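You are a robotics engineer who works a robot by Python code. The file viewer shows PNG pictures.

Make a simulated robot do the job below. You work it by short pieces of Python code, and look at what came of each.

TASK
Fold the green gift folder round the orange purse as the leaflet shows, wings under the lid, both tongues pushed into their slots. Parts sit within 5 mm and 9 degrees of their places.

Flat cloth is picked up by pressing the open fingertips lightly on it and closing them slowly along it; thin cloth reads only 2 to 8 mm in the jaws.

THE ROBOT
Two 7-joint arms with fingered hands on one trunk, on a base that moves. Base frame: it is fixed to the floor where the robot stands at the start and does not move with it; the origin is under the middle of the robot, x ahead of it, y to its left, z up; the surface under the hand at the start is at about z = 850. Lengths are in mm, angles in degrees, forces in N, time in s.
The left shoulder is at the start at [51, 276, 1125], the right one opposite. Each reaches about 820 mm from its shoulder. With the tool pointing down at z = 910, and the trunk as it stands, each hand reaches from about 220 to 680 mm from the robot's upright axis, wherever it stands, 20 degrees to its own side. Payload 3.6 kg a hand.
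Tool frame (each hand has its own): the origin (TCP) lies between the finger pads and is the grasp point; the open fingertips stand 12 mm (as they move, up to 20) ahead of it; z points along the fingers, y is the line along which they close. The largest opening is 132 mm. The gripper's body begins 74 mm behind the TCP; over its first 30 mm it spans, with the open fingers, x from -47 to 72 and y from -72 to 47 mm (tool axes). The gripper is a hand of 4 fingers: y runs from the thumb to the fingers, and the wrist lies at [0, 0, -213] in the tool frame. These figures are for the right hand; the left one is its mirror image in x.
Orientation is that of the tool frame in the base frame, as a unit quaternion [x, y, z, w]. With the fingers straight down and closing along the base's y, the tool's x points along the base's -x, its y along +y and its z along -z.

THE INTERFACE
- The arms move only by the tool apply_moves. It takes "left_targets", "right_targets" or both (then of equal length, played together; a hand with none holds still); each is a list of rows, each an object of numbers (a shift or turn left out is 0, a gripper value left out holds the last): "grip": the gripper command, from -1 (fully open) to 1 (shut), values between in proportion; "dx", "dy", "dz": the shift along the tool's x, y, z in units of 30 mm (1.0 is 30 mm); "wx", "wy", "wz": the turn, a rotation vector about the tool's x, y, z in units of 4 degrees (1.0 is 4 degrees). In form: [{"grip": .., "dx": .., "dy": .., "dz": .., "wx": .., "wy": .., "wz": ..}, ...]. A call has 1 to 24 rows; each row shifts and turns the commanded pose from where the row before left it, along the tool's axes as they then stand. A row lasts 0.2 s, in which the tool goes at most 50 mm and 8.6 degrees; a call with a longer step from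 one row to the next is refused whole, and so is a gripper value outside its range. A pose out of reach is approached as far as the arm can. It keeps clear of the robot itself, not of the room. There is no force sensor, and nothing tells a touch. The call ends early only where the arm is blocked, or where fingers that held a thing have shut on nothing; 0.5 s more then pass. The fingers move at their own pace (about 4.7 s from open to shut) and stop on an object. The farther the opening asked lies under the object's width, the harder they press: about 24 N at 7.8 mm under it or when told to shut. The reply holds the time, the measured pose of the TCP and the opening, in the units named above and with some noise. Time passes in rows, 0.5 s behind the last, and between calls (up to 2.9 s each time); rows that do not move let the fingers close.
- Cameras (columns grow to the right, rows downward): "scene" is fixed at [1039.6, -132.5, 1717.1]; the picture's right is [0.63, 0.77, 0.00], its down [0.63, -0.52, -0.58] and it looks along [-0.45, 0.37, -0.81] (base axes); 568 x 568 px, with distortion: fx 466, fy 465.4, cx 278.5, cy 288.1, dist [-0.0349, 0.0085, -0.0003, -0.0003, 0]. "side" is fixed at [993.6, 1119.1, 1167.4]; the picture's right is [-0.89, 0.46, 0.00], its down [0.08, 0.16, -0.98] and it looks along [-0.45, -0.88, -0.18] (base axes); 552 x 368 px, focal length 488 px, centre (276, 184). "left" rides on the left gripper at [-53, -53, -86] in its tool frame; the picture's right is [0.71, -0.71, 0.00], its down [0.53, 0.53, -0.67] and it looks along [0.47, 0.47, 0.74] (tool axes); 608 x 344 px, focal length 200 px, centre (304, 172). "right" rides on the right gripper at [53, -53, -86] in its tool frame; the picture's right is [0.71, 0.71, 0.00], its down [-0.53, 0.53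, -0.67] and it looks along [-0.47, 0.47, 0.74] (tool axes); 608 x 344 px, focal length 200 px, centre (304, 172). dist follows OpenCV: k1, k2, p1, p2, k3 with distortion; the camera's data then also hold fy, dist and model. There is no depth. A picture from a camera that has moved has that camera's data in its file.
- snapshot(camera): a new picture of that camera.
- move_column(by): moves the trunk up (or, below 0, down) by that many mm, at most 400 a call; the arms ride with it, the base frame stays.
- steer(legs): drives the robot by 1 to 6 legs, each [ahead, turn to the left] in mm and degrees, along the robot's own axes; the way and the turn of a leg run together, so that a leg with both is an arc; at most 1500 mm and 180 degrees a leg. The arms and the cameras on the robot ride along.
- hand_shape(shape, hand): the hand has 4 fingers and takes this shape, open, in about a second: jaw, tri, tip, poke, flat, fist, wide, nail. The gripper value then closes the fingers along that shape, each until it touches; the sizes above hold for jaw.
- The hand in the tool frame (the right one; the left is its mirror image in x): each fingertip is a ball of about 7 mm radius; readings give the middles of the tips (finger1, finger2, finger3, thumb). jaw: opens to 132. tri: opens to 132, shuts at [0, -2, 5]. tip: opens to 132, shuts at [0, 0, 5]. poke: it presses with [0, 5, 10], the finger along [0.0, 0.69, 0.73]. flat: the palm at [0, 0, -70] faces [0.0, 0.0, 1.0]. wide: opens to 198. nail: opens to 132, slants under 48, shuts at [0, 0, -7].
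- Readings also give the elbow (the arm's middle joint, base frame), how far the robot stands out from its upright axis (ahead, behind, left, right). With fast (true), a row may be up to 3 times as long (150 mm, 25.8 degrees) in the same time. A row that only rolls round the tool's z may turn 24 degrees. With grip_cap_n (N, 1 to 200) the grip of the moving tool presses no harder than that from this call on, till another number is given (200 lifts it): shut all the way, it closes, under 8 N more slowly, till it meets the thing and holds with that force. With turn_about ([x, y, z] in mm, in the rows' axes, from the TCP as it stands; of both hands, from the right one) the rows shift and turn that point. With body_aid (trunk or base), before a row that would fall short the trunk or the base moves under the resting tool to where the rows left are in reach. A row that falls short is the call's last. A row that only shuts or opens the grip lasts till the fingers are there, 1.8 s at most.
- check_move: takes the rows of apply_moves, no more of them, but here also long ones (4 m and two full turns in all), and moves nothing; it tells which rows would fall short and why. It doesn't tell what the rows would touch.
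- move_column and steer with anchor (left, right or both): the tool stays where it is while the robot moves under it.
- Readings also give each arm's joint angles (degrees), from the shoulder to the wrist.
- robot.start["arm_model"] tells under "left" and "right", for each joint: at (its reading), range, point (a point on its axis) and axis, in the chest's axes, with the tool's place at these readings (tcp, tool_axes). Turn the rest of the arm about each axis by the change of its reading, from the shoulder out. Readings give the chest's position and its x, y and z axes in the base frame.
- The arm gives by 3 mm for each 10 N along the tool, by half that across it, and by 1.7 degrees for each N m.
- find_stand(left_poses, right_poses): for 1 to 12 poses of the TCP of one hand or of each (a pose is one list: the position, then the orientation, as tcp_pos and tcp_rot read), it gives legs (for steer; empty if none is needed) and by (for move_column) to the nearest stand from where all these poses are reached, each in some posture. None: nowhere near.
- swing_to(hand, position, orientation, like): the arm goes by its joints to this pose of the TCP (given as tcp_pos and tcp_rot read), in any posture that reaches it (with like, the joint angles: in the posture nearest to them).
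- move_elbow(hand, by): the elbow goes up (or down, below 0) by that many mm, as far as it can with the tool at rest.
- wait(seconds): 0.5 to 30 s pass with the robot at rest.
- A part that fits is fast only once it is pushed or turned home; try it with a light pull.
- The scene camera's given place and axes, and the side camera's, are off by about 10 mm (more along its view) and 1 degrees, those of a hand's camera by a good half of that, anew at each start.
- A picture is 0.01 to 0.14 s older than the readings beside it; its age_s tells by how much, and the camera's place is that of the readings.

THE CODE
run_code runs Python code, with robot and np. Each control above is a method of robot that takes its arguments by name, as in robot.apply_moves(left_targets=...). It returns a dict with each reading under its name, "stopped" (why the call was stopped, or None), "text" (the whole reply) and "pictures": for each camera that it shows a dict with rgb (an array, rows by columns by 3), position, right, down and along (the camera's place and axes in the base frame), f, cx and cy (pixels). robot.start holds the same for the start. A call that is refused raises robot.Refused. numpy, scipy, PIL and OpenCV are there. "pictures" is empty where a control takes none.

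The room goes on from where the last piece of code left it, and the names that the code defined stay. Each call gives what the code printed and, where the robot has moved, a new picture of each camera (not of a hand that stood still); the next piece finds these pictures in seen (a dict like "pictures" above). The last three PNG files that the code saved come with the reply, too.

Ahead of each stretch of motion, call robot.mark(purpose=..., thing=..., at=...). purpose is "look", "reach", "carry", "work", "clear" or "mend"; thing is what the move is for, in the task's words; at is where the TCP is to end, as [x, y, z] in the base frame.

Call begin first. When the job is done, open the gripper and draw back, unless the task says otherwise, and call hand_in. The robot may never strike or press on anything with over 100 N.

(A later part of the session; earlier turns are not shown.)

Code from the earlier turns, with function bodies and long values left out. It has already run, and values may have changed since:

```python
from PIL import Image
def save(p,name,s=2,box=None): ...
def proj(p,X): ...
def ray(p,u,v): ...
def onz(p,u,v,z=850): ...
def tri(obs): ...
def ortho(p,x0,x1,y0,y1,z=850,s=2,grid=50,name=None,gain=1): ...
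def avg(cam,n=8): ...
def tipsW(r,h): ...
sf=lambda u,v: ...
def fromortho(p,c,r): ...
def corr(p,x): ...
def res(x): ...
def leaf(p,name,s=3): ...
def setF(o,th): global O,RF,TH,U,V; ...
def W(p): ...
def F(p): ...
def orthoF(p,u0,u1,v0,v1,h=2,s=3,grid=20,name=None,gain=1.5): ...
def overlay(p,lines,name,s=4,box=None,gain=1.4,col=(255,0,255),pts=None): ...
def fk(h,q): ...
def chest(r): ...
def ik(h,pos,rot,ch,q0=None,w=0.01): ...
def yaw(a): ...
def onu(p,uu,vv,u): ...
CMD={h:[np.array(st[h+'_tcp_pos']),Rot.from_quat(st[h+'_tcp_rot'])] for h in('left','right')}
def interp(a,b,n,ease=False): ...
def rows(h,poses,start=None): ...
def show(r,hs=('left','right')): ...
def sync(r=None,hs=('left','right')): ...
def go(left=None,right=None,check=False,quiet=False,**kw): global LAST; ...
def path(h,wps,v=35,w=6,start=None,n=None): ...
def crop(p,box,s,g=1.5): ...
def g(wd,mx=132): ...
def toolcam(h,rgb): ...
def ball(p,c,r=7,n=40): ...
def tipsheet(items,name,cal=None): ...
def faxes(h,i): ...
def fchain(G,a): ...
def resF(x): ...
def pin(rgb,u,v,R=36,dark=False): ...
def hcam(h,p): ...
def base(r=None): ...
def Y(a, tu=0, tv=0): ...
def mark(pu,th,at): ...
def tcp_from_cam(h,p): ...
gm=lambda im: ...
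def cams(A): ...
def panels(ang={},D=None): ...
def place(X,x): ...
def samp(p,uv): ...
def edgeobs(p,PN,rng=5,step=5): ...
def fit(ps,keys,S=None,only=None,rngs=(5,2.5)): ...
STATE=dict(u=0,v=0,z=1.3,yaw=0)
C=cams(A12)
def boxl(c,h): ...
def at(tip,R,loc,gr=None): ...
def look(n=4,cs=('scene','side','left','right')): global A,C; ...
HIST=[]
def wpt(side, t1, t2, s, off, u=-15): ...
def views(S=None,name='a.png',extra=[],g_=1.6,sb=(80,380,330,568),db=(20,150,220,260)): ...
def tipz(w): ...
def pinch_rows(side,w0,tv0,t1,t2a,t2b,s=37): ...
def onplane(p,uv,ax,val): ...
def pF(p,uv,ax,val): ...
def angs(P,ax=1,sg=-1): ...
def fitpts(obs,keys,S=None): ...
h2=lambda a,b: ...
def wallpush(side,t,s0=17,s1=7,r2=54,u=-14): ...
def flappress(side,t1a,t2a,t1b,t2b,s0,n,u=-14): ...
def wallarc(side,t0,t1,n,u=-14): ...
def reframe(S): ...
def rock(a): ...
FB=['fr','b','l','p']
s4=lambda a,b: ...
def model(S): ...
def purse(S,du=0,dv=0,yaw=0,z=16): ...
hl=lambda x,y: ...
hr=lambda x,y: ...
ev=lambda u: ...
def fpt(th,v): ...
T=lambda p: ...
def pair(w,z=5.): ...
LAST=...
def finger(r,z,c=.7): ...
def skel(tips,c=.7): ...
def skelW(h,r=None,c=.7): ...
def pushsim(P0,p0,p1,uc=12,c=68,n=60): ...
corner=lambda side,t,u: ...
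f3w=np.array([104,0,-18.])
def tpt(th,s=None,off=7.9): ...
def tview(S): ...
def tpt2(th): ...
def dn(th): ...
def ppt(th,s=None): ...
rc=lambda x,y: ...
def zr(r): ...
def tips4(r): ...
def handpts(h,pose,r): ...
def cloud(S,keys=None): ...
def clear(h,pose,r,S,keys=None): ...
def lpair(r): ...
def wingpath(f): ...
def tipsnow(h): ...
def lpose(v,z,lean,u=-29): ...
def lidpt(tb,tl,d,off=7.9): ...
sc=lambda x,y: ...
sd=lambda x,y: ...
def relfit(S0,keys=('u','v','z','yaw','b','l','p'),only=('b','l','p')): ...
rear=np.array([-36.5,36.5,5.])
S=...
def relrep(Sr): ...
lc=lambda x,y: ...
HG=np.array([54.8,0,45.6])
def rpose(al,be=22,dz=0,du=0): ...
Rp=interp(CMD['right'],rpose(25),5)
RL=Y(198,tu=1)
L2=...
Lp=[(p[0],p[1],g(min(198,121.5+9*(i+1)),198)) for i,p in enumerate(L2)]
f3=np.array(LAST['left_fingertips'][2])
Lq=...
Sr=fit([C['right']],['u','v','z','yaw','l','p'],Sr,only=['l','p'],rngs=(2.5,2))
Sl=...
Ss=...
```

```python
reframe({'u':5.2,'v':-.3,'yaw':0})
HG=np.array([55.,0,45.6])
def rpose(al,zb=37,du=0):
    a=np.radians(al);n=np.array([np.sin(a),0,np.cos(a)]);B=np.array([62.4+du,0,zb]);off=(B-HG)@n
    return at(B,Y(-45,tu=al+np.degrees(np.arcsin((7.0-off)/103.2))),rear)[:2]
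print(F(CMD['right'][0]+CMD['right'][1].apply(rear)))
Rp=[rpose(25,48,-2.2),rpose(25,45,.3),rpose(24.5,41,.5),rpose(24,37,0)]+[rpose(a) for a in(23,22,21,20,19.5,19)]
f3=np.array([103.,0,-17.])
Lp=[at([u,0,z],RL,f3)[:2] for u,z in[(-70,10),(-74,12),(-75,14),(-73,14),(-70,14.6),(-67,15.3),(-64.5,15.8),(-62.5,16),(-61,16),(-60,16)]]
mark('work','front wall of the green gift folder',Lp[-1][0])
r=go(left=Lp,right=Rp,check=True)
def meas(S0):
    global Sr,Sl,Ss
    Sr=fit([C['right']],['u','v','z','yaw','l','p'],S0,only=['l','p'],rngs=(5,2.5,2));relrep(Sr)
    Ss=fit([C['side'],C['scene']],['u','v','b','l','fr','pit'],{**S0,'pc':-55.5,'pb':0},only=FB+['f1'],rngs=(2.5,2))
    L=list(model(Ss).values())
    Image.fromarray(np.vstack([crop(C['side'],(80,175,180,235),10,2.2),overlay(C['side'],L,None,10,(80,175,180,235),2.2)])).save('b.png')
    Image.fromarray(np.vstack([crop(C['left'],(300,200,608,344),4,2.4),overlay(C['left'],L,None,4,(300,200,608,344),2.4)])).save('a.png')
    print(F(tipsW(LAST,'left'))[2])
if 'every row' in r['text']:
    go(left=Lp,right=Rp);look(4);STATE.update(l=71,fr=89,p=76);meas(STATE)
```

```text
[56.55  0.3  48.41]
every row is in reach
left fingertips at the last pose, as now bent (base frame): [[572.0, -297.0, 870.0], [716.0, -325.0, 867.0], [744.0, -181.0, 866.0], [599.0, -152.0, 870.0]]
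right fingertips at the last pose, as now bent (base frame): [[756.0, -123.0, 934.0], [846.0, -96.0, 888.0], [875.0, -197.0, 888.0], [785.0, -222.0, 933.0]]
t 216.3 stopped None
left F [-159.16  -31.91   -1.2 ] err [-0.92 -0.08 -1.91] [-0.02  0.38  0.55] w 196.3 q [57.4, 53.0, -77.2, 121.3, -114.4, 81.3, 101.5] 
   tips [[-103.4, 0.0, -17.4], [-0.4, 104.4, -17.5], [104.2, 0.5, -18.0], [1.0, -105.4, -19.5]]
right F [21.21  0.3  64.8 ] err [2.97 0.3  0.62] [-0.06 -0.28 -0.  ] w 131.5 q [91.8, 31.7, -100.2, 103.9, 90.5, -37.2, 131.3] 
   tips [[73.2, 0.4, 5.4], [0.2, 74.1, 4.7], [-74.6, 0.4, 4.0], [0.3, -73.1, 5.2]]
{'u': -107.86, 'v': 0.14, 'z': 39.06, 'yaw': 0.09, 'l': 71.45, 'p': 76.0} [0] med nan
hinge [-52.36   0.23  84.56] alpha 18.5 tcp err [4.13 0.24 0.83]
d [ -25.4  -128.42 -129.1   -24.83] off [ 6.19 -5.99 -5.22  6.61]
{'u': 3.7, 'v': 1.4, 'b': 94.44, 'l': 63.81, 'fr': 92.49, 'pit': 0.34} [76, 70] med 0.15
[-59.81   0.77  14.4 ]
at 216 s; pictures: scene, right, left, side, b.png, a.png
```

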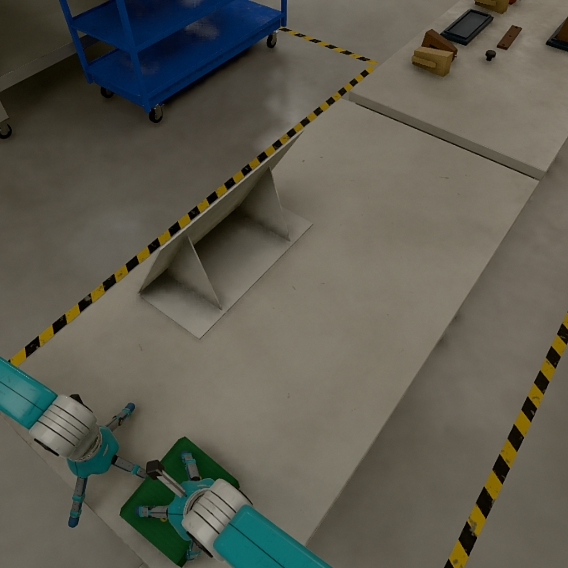

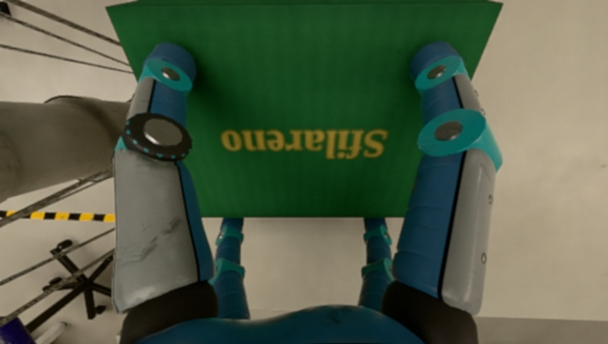

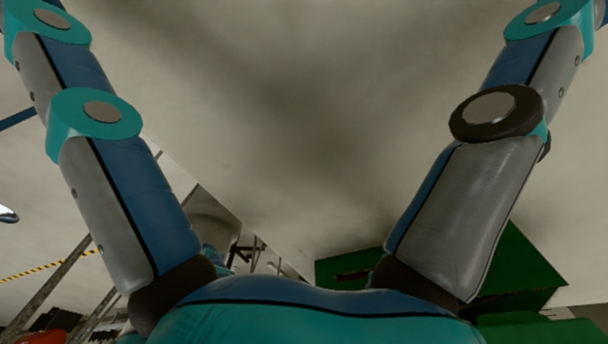

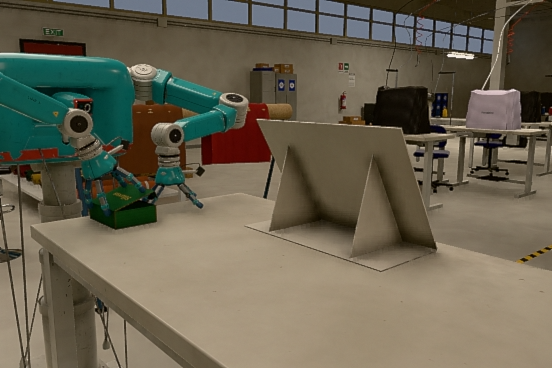

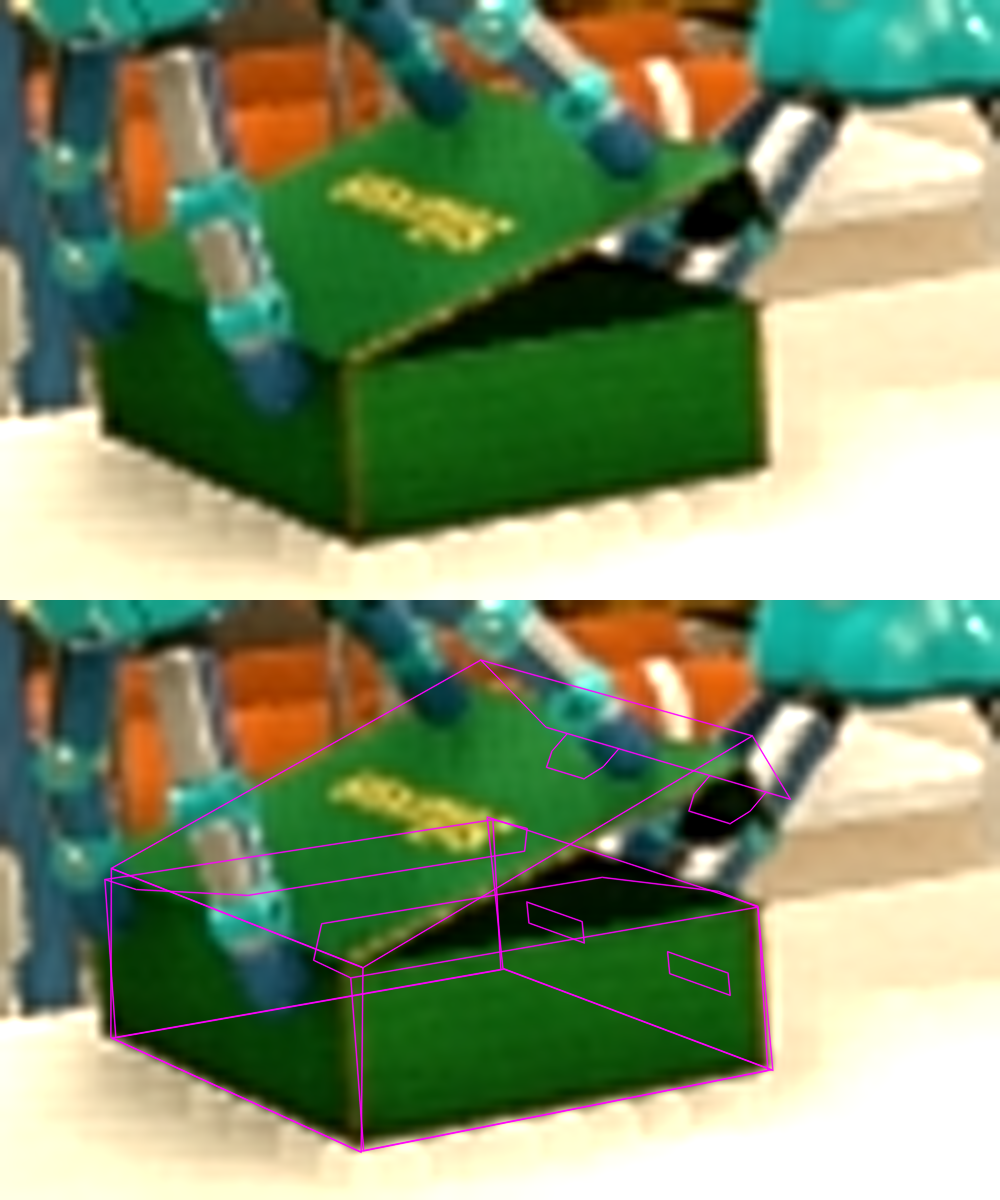

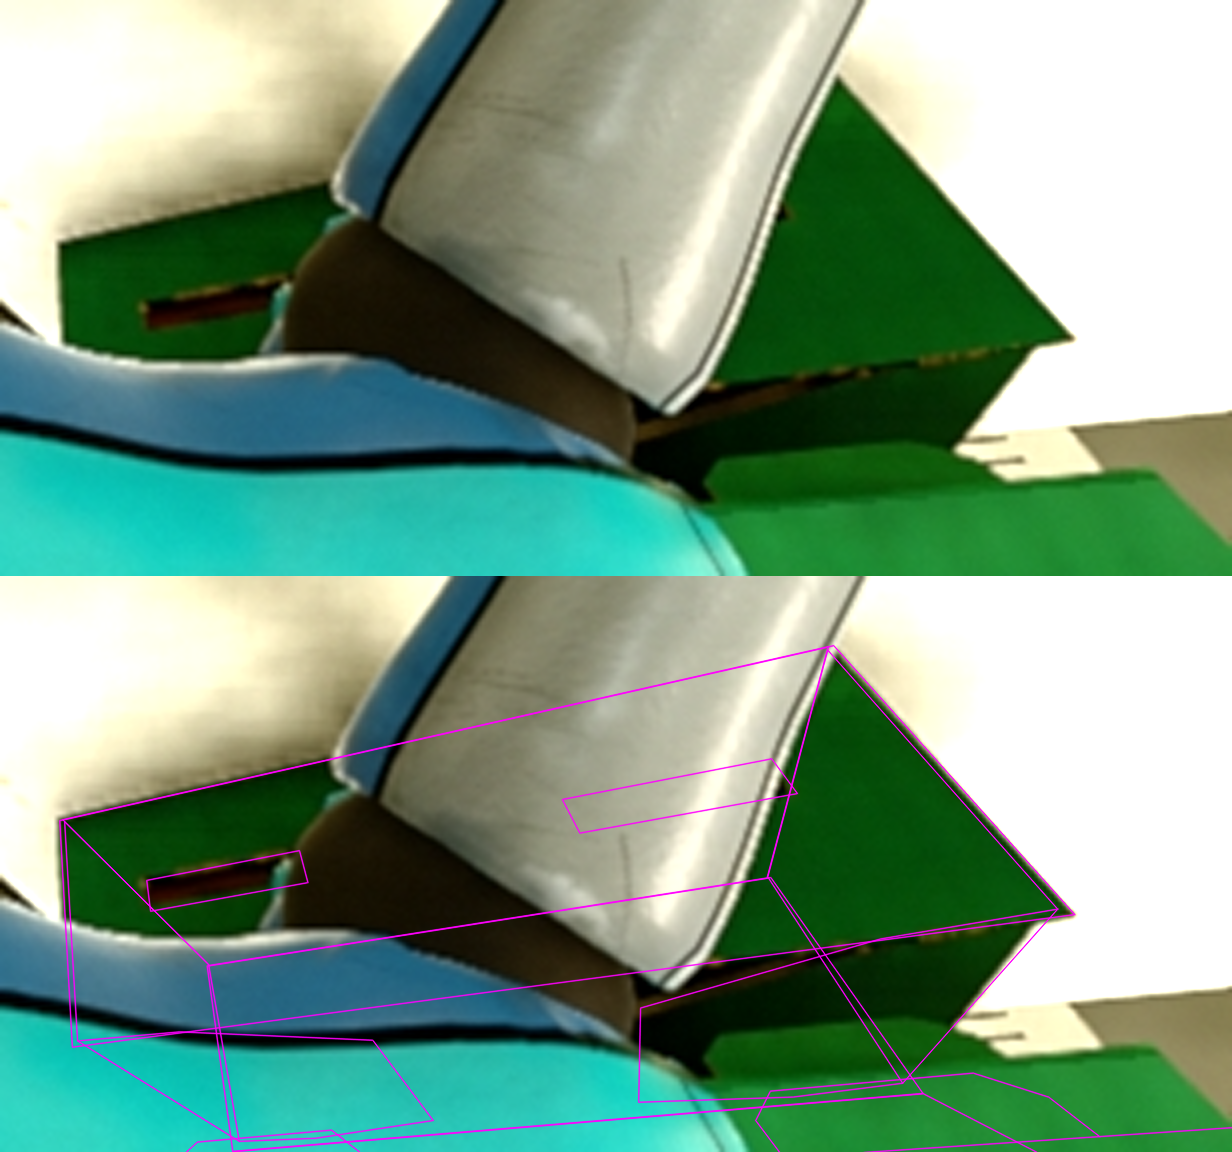

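```python
Rp=[rpose(a) for a in(17,14.5,12.5,11)]
mark('work','lid of the green gift folder',Rp[-1][0]);go(right=Rp);look(4)
def pics(S):
    L=list(model(S).values())
    Image.fromarray(np.vstack([crop(C['side'],(80,175,180,235),10,2.2),overlay(C['right'],L,None,1000/608,None,1.6)[:,:1000]])).save('b.png')
    Image.fromarray(np.vstack([crop(C['left'],(300,200,608,344),4,2.4),overlay(C['left'],L,None,4,(300,200,608,344),2.4)])).save('a.png')
STATE.update(u=4,fr=91,b=91,l=77.5,f1=94,n1=93);pics(STATE);show(LAST)
```

```text
t 217.6 stopped None
right F [19.09  0.91 59.5 ] err [3.94 0.91 1.12] [-0.03 -0.34  0.11] w 130.3 q [94.5, 27.0, -101.0, 100.6, 92.5, -43.6, 133.0] 
   tips [[73.2, 0.4, 5.4], [0.6, 73.4, 5.2], [-72.9, 0.0, 4.9], [0.9, -73.2, 5.8]]
t 217.6 stopped None
left F [-159.1   -32.04   -1.2 ] err [-0.86 -0.21 -1.91] [-0.02  0.38  0.55] w 196.2 q [57.4, 53.0, -77.2, 121.3, -114.4, 81.4, 101.6] 
   tips [[-103.4, 0.0, -17.4], [-0.4, 104.4, -17.5], [104.2, 0.5, -18.0], [1.0, -105.4, -19.5]]
right F [19.09  0.91 59.5 ] err [3.94 0.91 1.12] [-0.03 -0.34  0.11] w 130.3 q [94.5, 27.0, -101.0, 100.6, 92.5, -43.6, 133.0] 
   tips [[73.2, 0.4, 5.4], [0.6, 73.4, 5.2], [-72.9, 0.0, 4.9], [0.9, -73.2, 5.8]]
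at 218 s; pictures: scene, right, side, b.png, a.png
```

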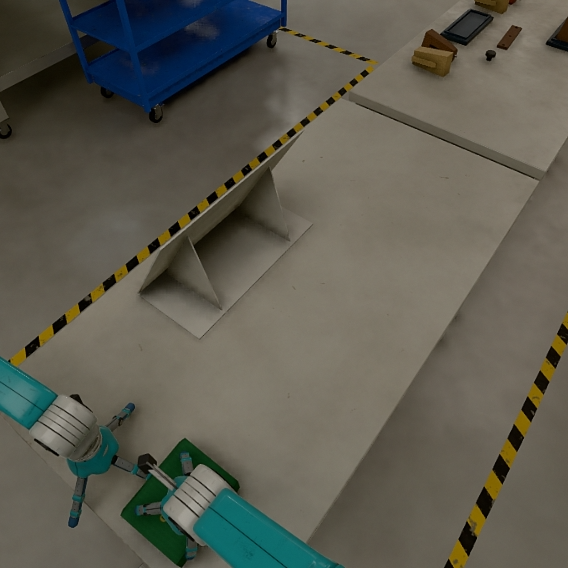

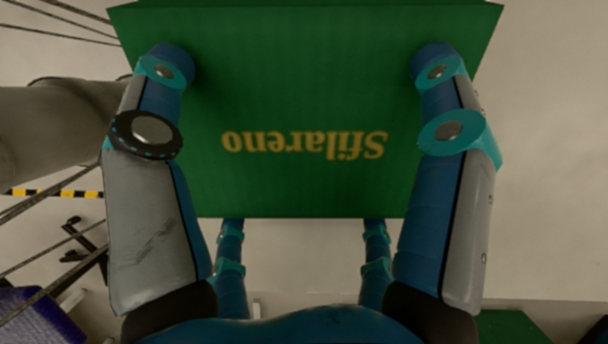

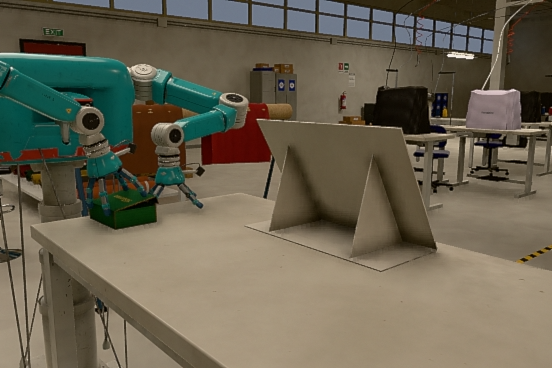

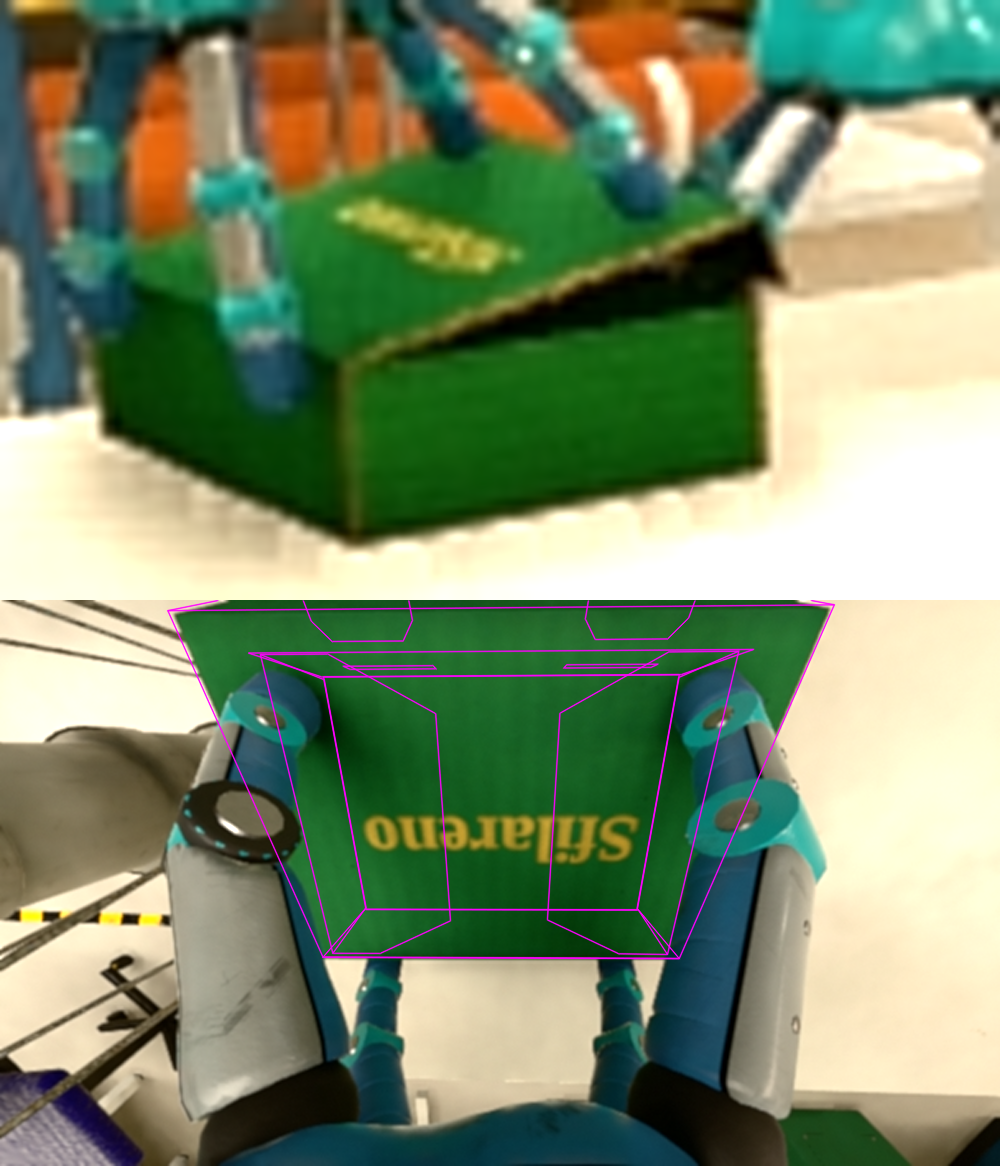

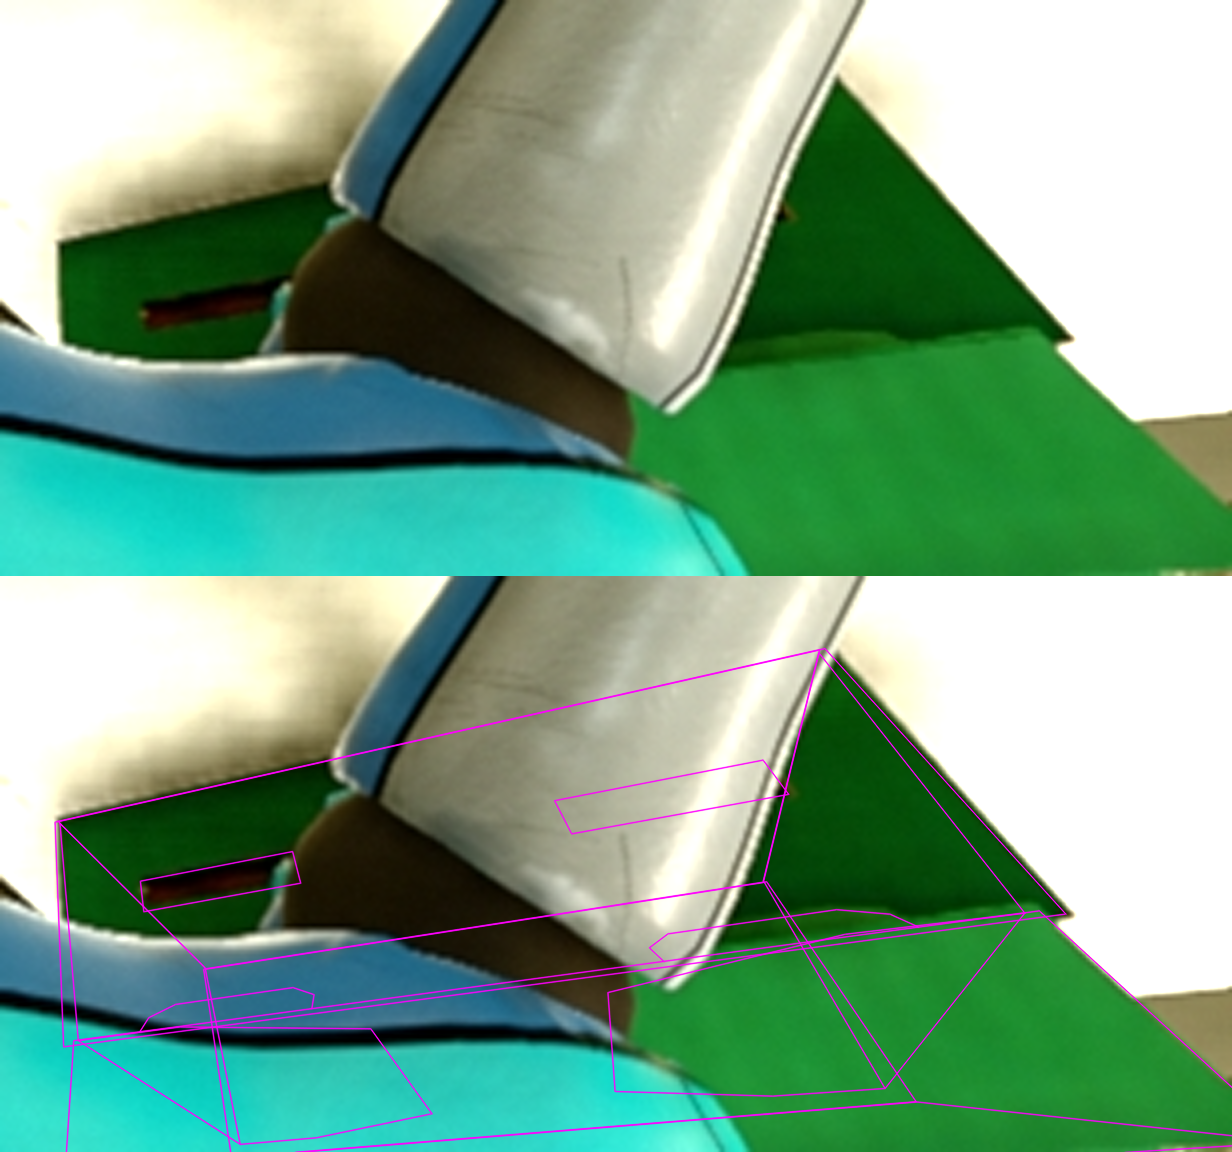

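```python
l4=lambda x,y:np.array([300+x/4,200+y/4])
Sl=fitpts([('left','fr',0,l4(60,244)),('left','fr',3,l4(832,73)),('left','fr',2,l4(1072,339)),('left','sn',2,l4(149,331))],['u','v','z','yaw'],{**STATE,'fr':90})
Sl=fitpts([('left','p',2,l4(1031,327)),('left','tf',3,l4(868,332))],['l','p','tf'],Sl)
box=(460,255,600,320)
Image.fromarray(np.vstack([crop(C['left'],box,9,3),overlay(C['left'],list(model(Sl).values()),None,9,box,3)])).save('a.png')
print(F(model(Sl)['tf'])[3],F(model(Sl)['fr'])[2],F(model(Sl)['p'])[2])
Cc=cams(HIST[-2][0]);C0=C;C=Cc
S_=fitpts([('left','p',2,l4(1153,470)),('left','tf',3,l4(916,441)),('left','tf',2,l4(722,459)),('left','tf',5,l4(1008,480))],['l','p','tf'],{**Sl,'l':70});C=C0
```

```text
{'u': 4.8, 'v': 0.5, 'z': 0.7, 'yaw': -0.8} res [-0.1 -0.2 -0.3  0.5  0.3 -0.5  0.   0.3]
{'l': 78.5, 'p': 72.2, 'tf': 101.2} res [ 2.4 -1.8 -4.1  2.6]
[-52.92  52.56  42.31] [-49.53  77.11  44.38] [-63.76  69.32  45.72]
{'l': 70.5, 'p': 82.6, 'tf': 79.3} res [-1.2 -0.3 -1.1 -0.2  1.7  0.1  1.7  0.2]
at 218 s; pictures: a.png
```

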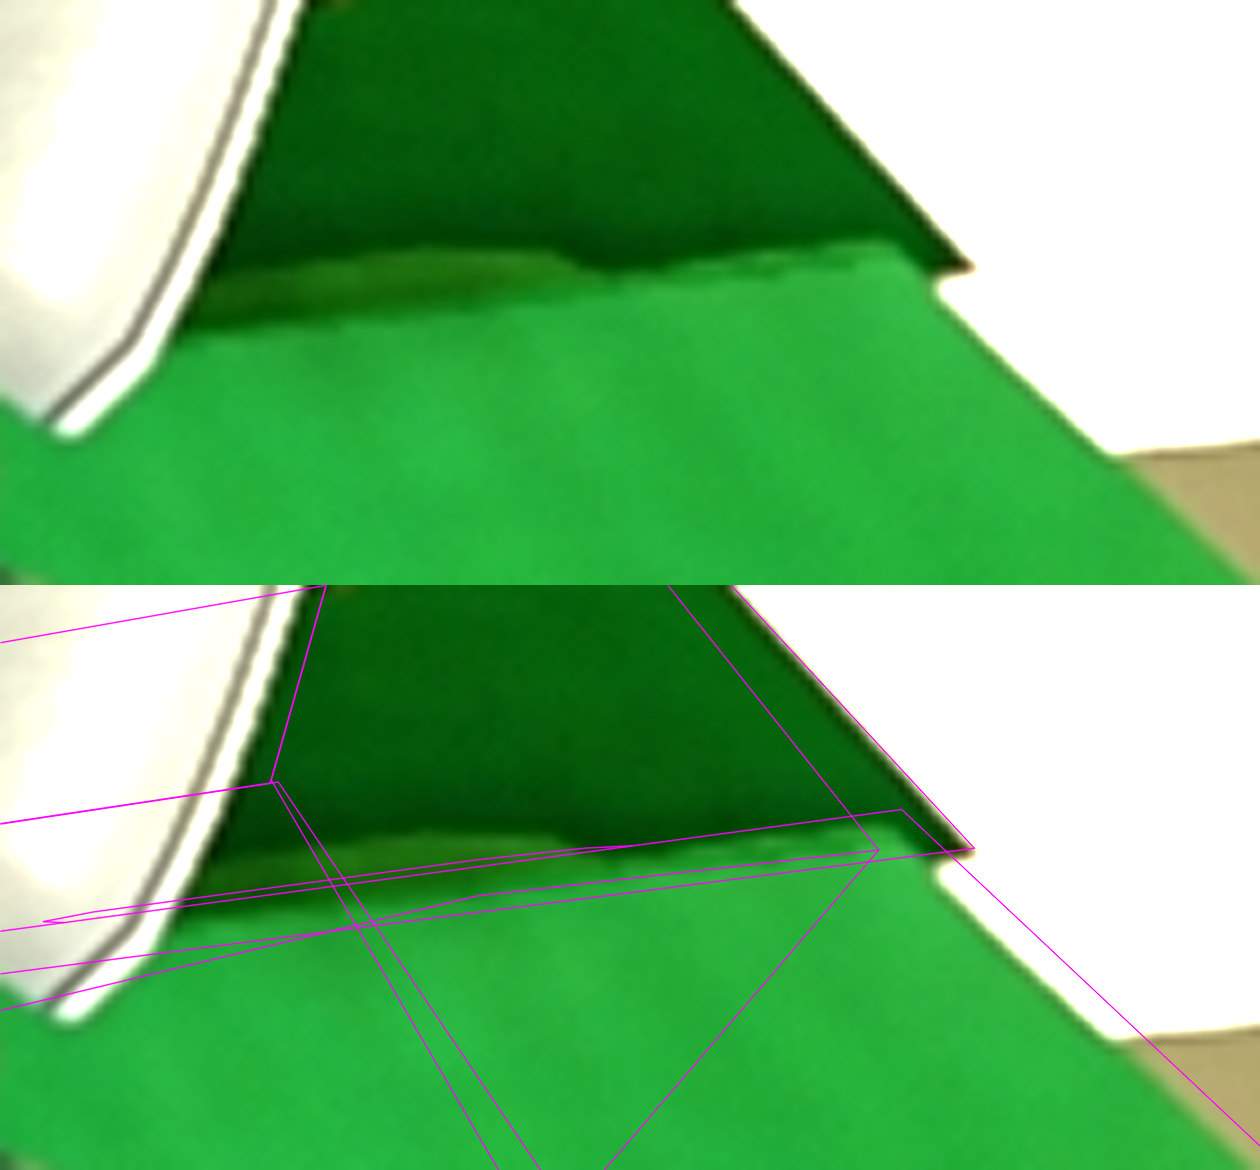

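```python
Rp=[rpose(a) for a in(9,6.5,4.5,3.3)]
Lp=[at([u,0,z],RL,f3)[:2] for u,z in[(-60.5,15),(-61,14),(-61.3,13),(-61.5,12.3)]]
mark('work','lid of the green gift folder',Rp[-1][0]);go(left=Lp,right=Rp);look(4);print(F(tipsW(LAST,'left'))[2],F(tipsW(LAST,'right')))
STATE.update(u=4.5,v=.5,z=.7,yaw=-.6,fr=90,b=91,l=85.5,tf=87,tn=87);pics(STATE)
```

```text
t 218.9 stopped None
left F [-160.4   -31.87   -4.  ] err [-0.66 -0.04 -1.01] [ 0.33 -0.19  0.29] w 196.5 q [57.0, 53.3, -77.2, 121.4, -114.9, 80.6, 101.1] 
   tips [[-103.4, 0.0, -17.4], [-0.4, 104.4, -17.5], [104.7, -0.1, -18.1], [1.0, -105.4, -19.5]]
right F [15.62  0.05 54.4 ] err [2.74 0.05 2.  ] [-0.32 -0.51 -0.22] w 129.9 q [96.8, 22.1, -101.7, 96.6, 94.9, -49.8, 133.8] 
   tips [[73.2, 0.4, 5.4], [0.6, 73.4, 5.2], [-72.9, 0.0, 4.9], [0.9, -73.2, 5.8]]
[-60.78   1.    12.88] [[-35.73  52.31  58.85]
 [ 65.29  52.1   38.98]
 [ 65.02 -51.77  39.83]
 [-37.1  -50.85  59.21]]
at 219 s; pictures: scene, right, side, b.png, a.png
```

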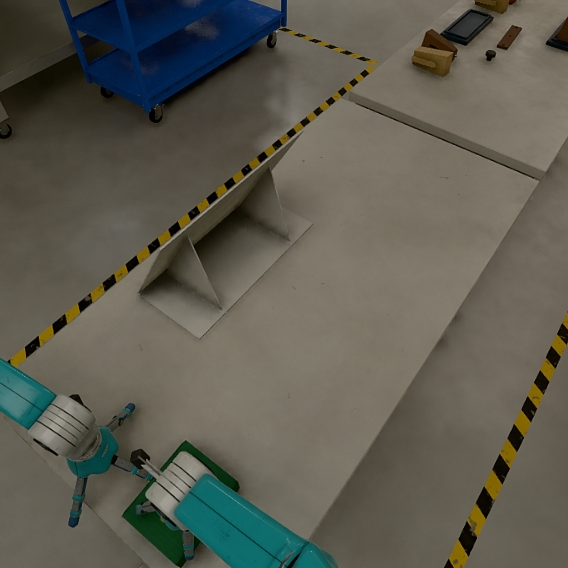

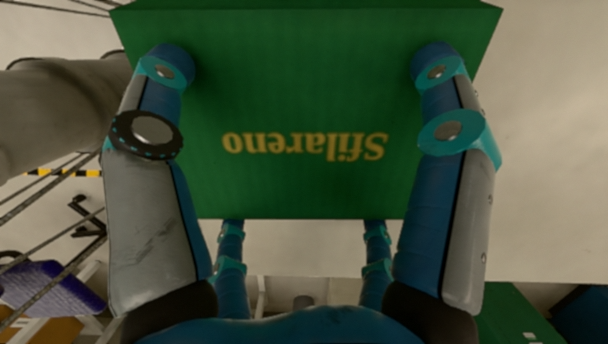

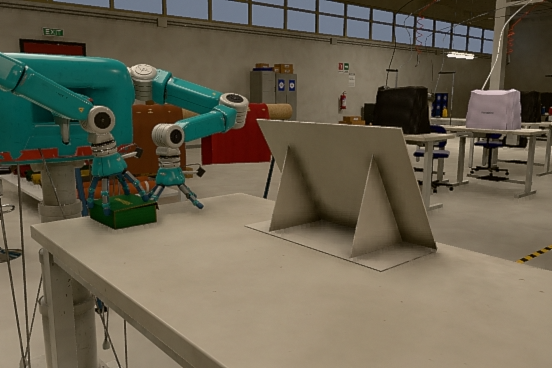

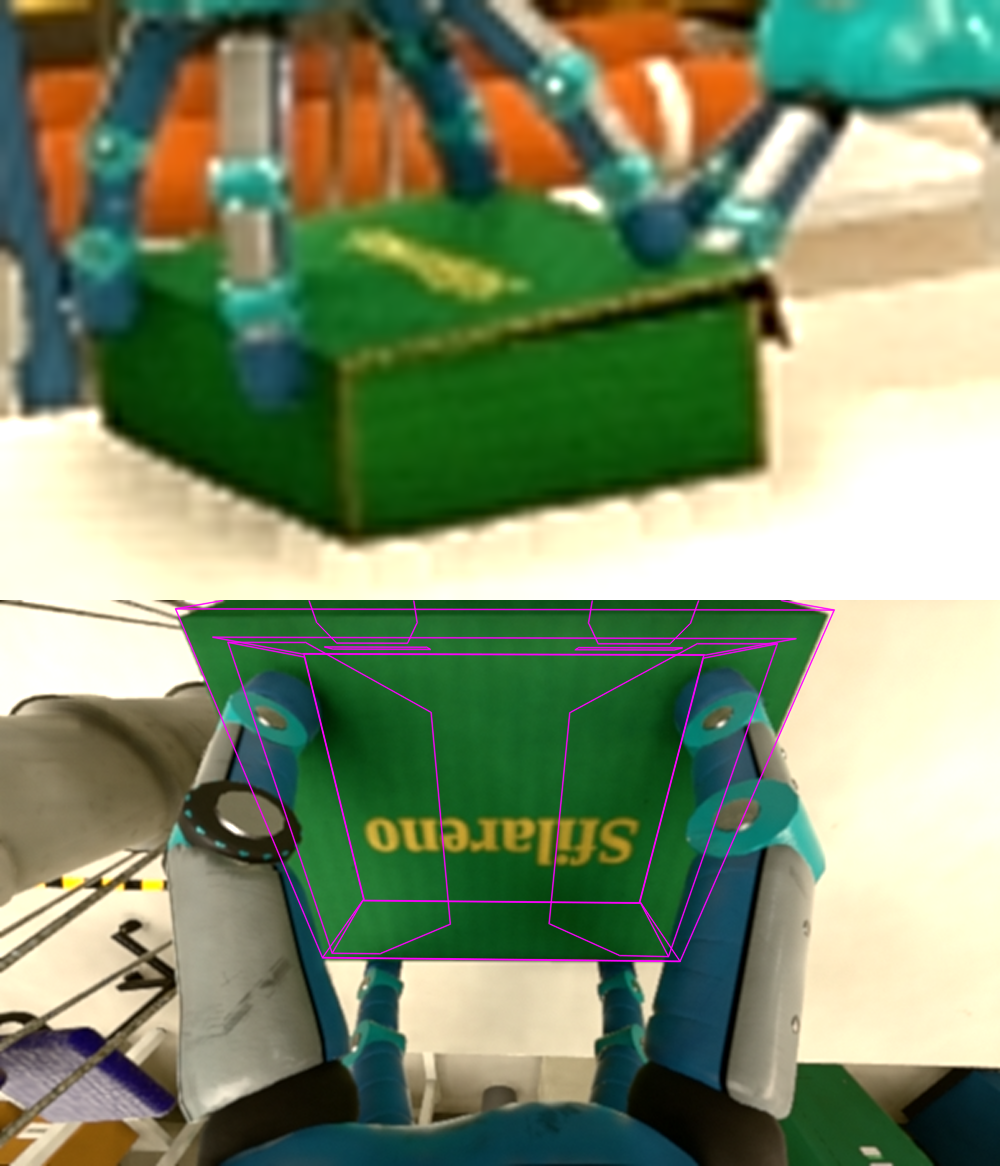

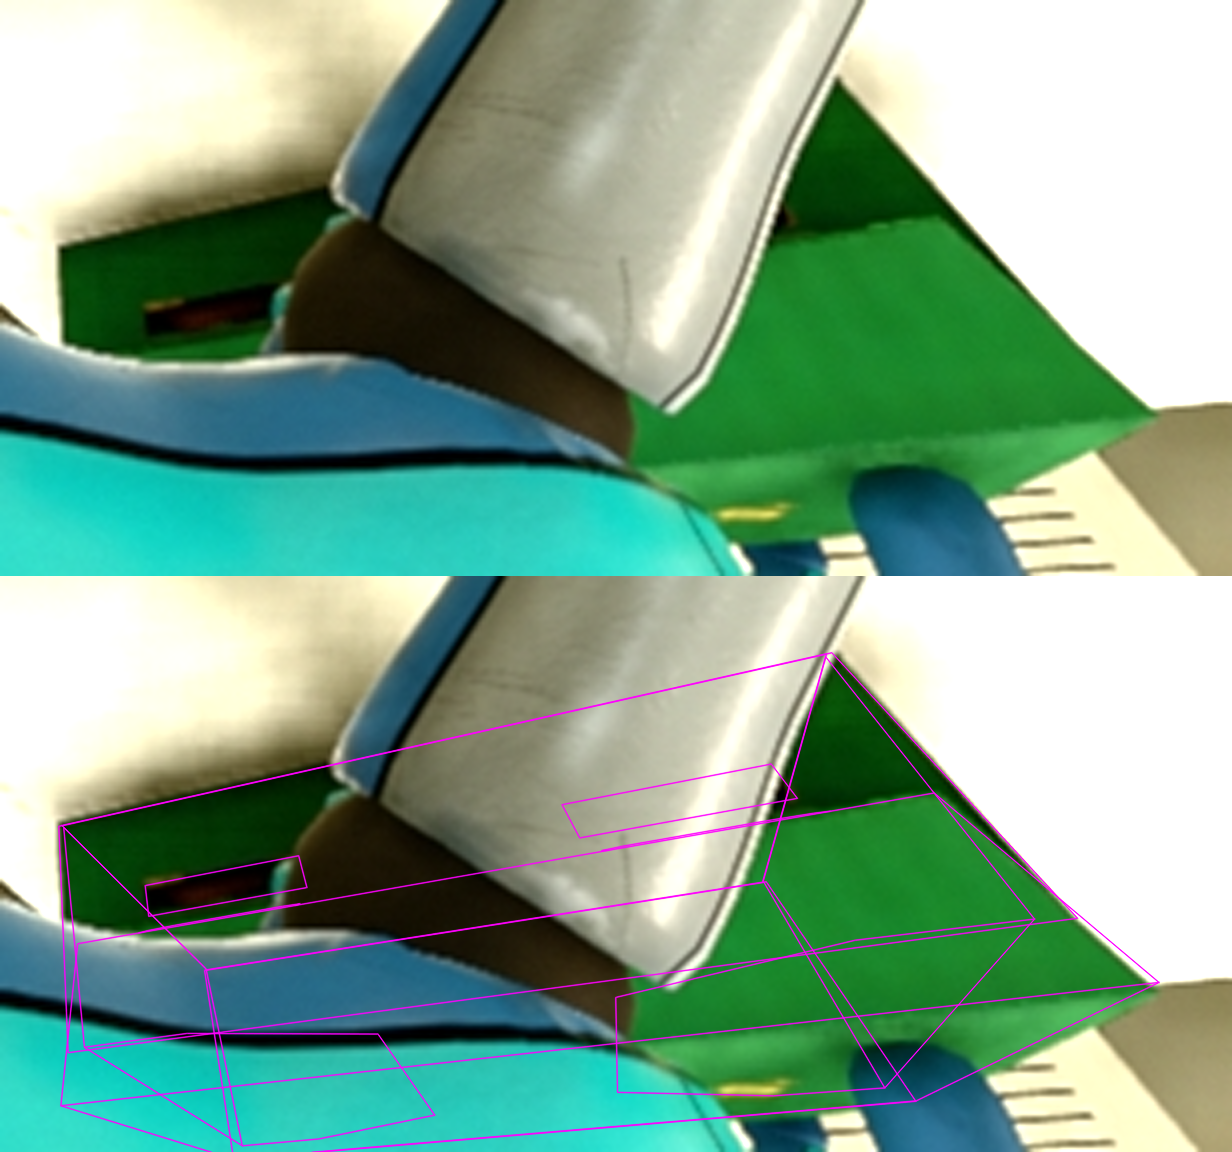

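```python
Rp=[rpose(a) for a in(2,.9,.3)]
Lp=[at([u,0,z],RL,f3)[:2] for u,z in[(-61.8,11.5),(-62,10.8),(-62,10.5)]]
mark('work','lid of the green gift folder',Rp[-1][0]);go(left=Lp,right=Rp);look(6);print(F(tipsW(LAST,'left'))[2],F(tipsW(LAST,'right')))
STATE.update(l=88.5,b=90.5);pics(STATE)
```

```text
t 220.0 stopped None
left F [-160.26  -30.66   -4.8 ] err [-0.02  1.17 -0.01] [ 0.34 -0.54  0.51] w 196.6 q [56.7, 53.4, -77.2, 121.4, -115.1, 80.3, 101.1] 
   tips [[-103.4, 0.0, -17.4], [-0.4, 104.4, -17.5], [104.7, -0.1, -18.1], [1.0, -105.4, -19.5]]
right F [15.11 -0.64 51.3 ] err [ 2.91 -0.64  1.31] [ 0.09 -0.23 -0.09] w 131.9 q [97.5, 20.3, -102.1, 95.1, 95.5, -52.0, 134.1] 
   tips [[73.2, 0.4, 5.4], [0.6, 73.4, 5.2], [-72.9, 0.0, 4.9], [0.2, -72.8, 5.9]]
[-60.87   2.58  12.69] [[-36.51  51.48  53.87]
 [ 65.28  51.63  38.42]
 [ 65.23 -52.24  38.54]
 [-36.89 -51.9   53.23]]
at 220 s; pictures: scene, side, b.png, a.png
```

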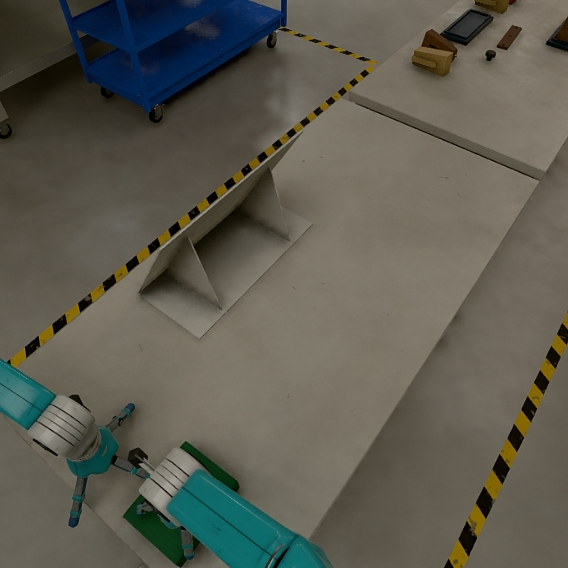

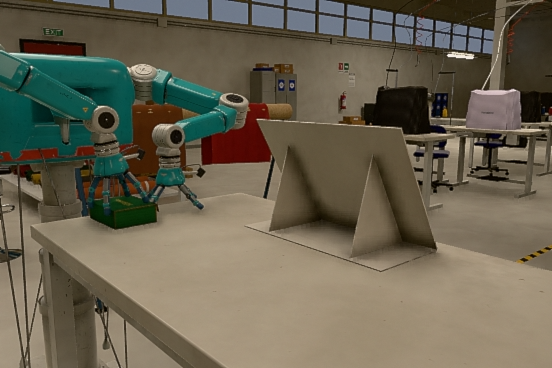

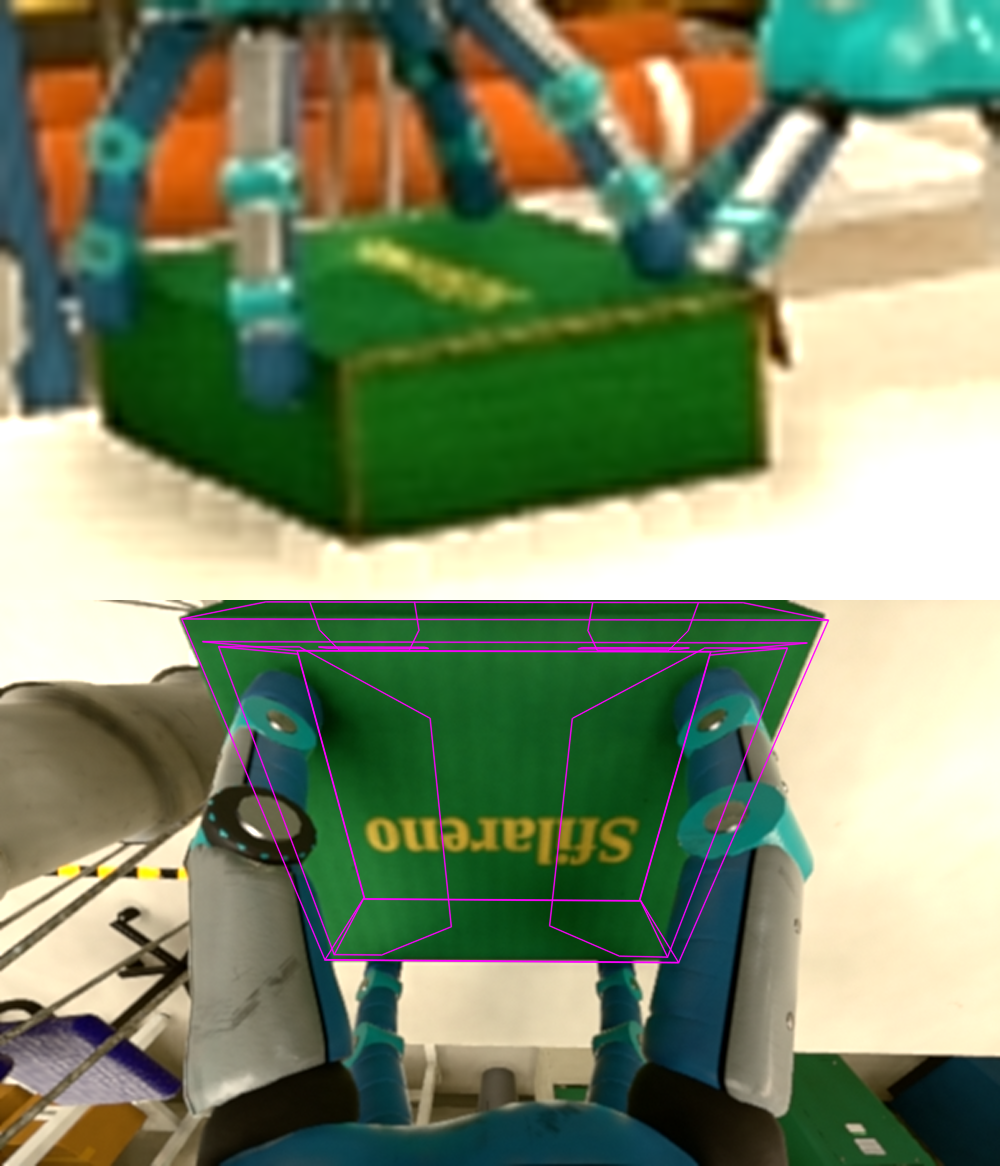

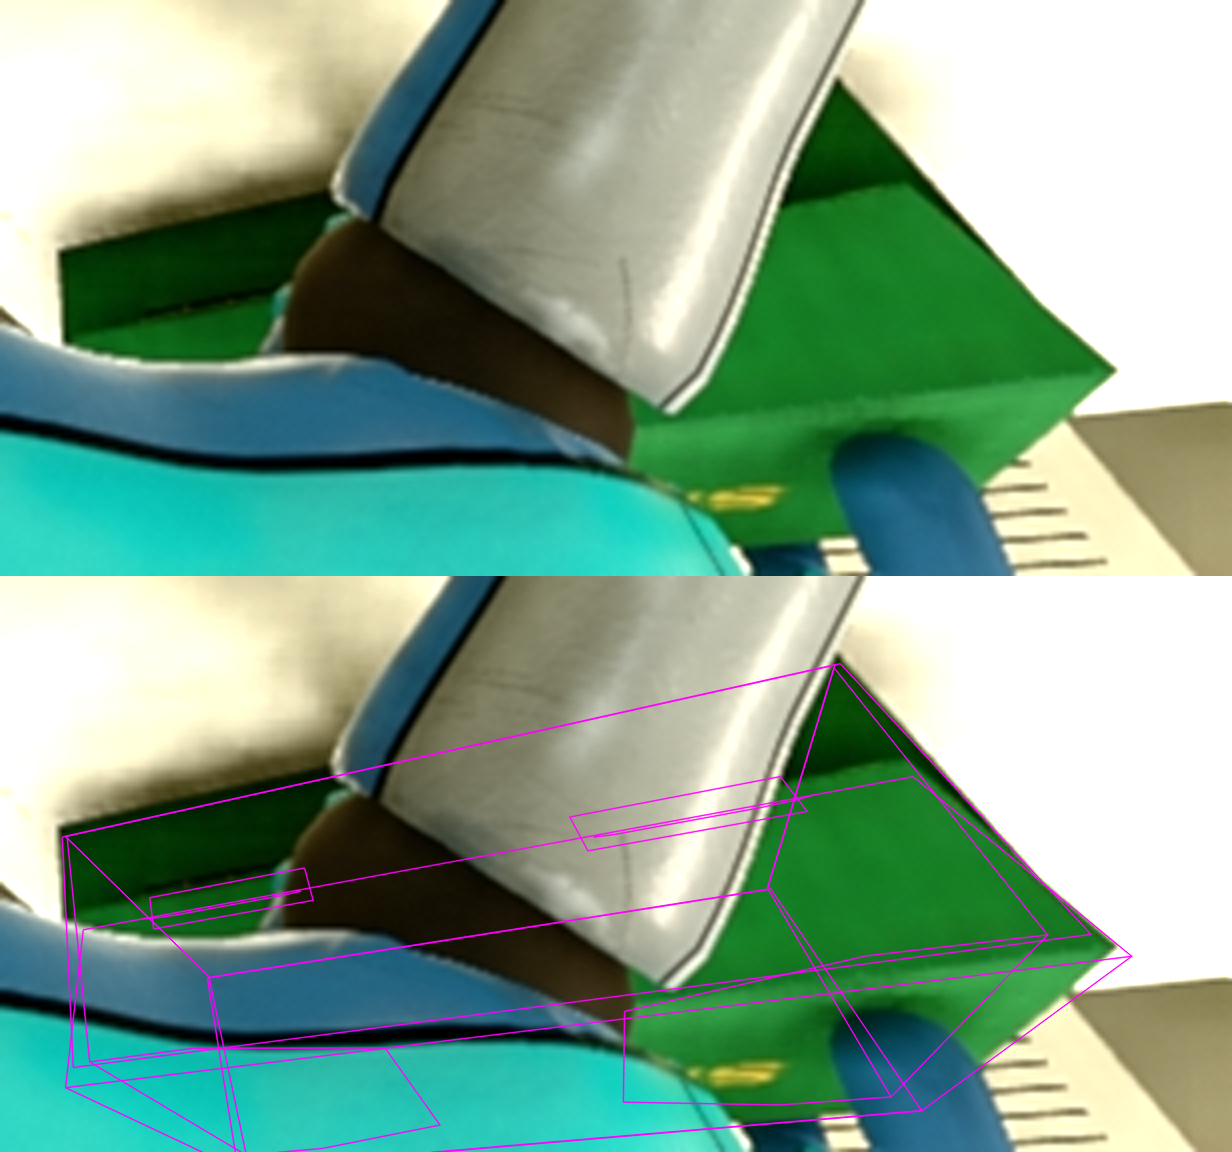

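```python
def edge_rows(im,ys,x0,x1):
    out=[]
    for y in ys:
        s=im[y,x0:x1,2].astype(float)+im[y,x0:x1,0];hi=np.percentile(s,90);lo=np.percentile(s,10)
        f=np.clip((s-lo)/(hi-lo),0,1);out.append(x0+f.sum() if f[0]>.5 else x1-f.sum())
    return np.array(out)
ims=[]
for i in(-5,-4,-3,-2,-1):
    im=np.asarray(HIST[i][0]['right']['rgb']);Cc=cams(HIST[i][0])
    ims.append(np.hstack([crop(Cc['right'],(95,0,175,32),7),crop(Cc['right'],(435,0,515,32),7)]))
Image.fromarray(np.vstack(ims)).save('a.png')
C0=C
for i,ob in[(-2,[(61,247),(836,74),(1160,412),(937,216)]),(-1,[(59,253),(836,76),(1115,370),(906,182)])]:
    C=cams(HIST[i][0]);Sx=fitpts([('left','fr',0,l4(*ob[0])),('left','fr',3,l4(*ob[1]))],['u','v','z'],STATE)
    Sx=fitpts([('left','l',2,l4(*ob[2]))],['l','b'],Sx);Sx=fitpts([('left','p',2,l4(*ob[3]))],['p'],Sx)
C=C0
Image.fromarray(np.hstack([crop(cams(HIST[i][0])['side'],(145,192,170,225),20,2) for i in(-2,-1)])).save('b.png')
```

```text
{'u': 4.2, 'v': 1.3, 'z': 0.4} res [ 0.   0.2 -0.  -0.2]
{'l': 88.7, 'b': 87.6} res [ 0. -0.]
{'p': 75.3} res [0.4 1.8]
{'u': 2.8, 'v': 0.5, 'z': -0.6} res [-0.  -0.1  0.   0.1]
{'l': 92.5, 'b': 86.6} res [-0. -0.]
{'p': 71.1} res [0.6 2.7]
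at 220 s; pictures: a.png, b.png
```

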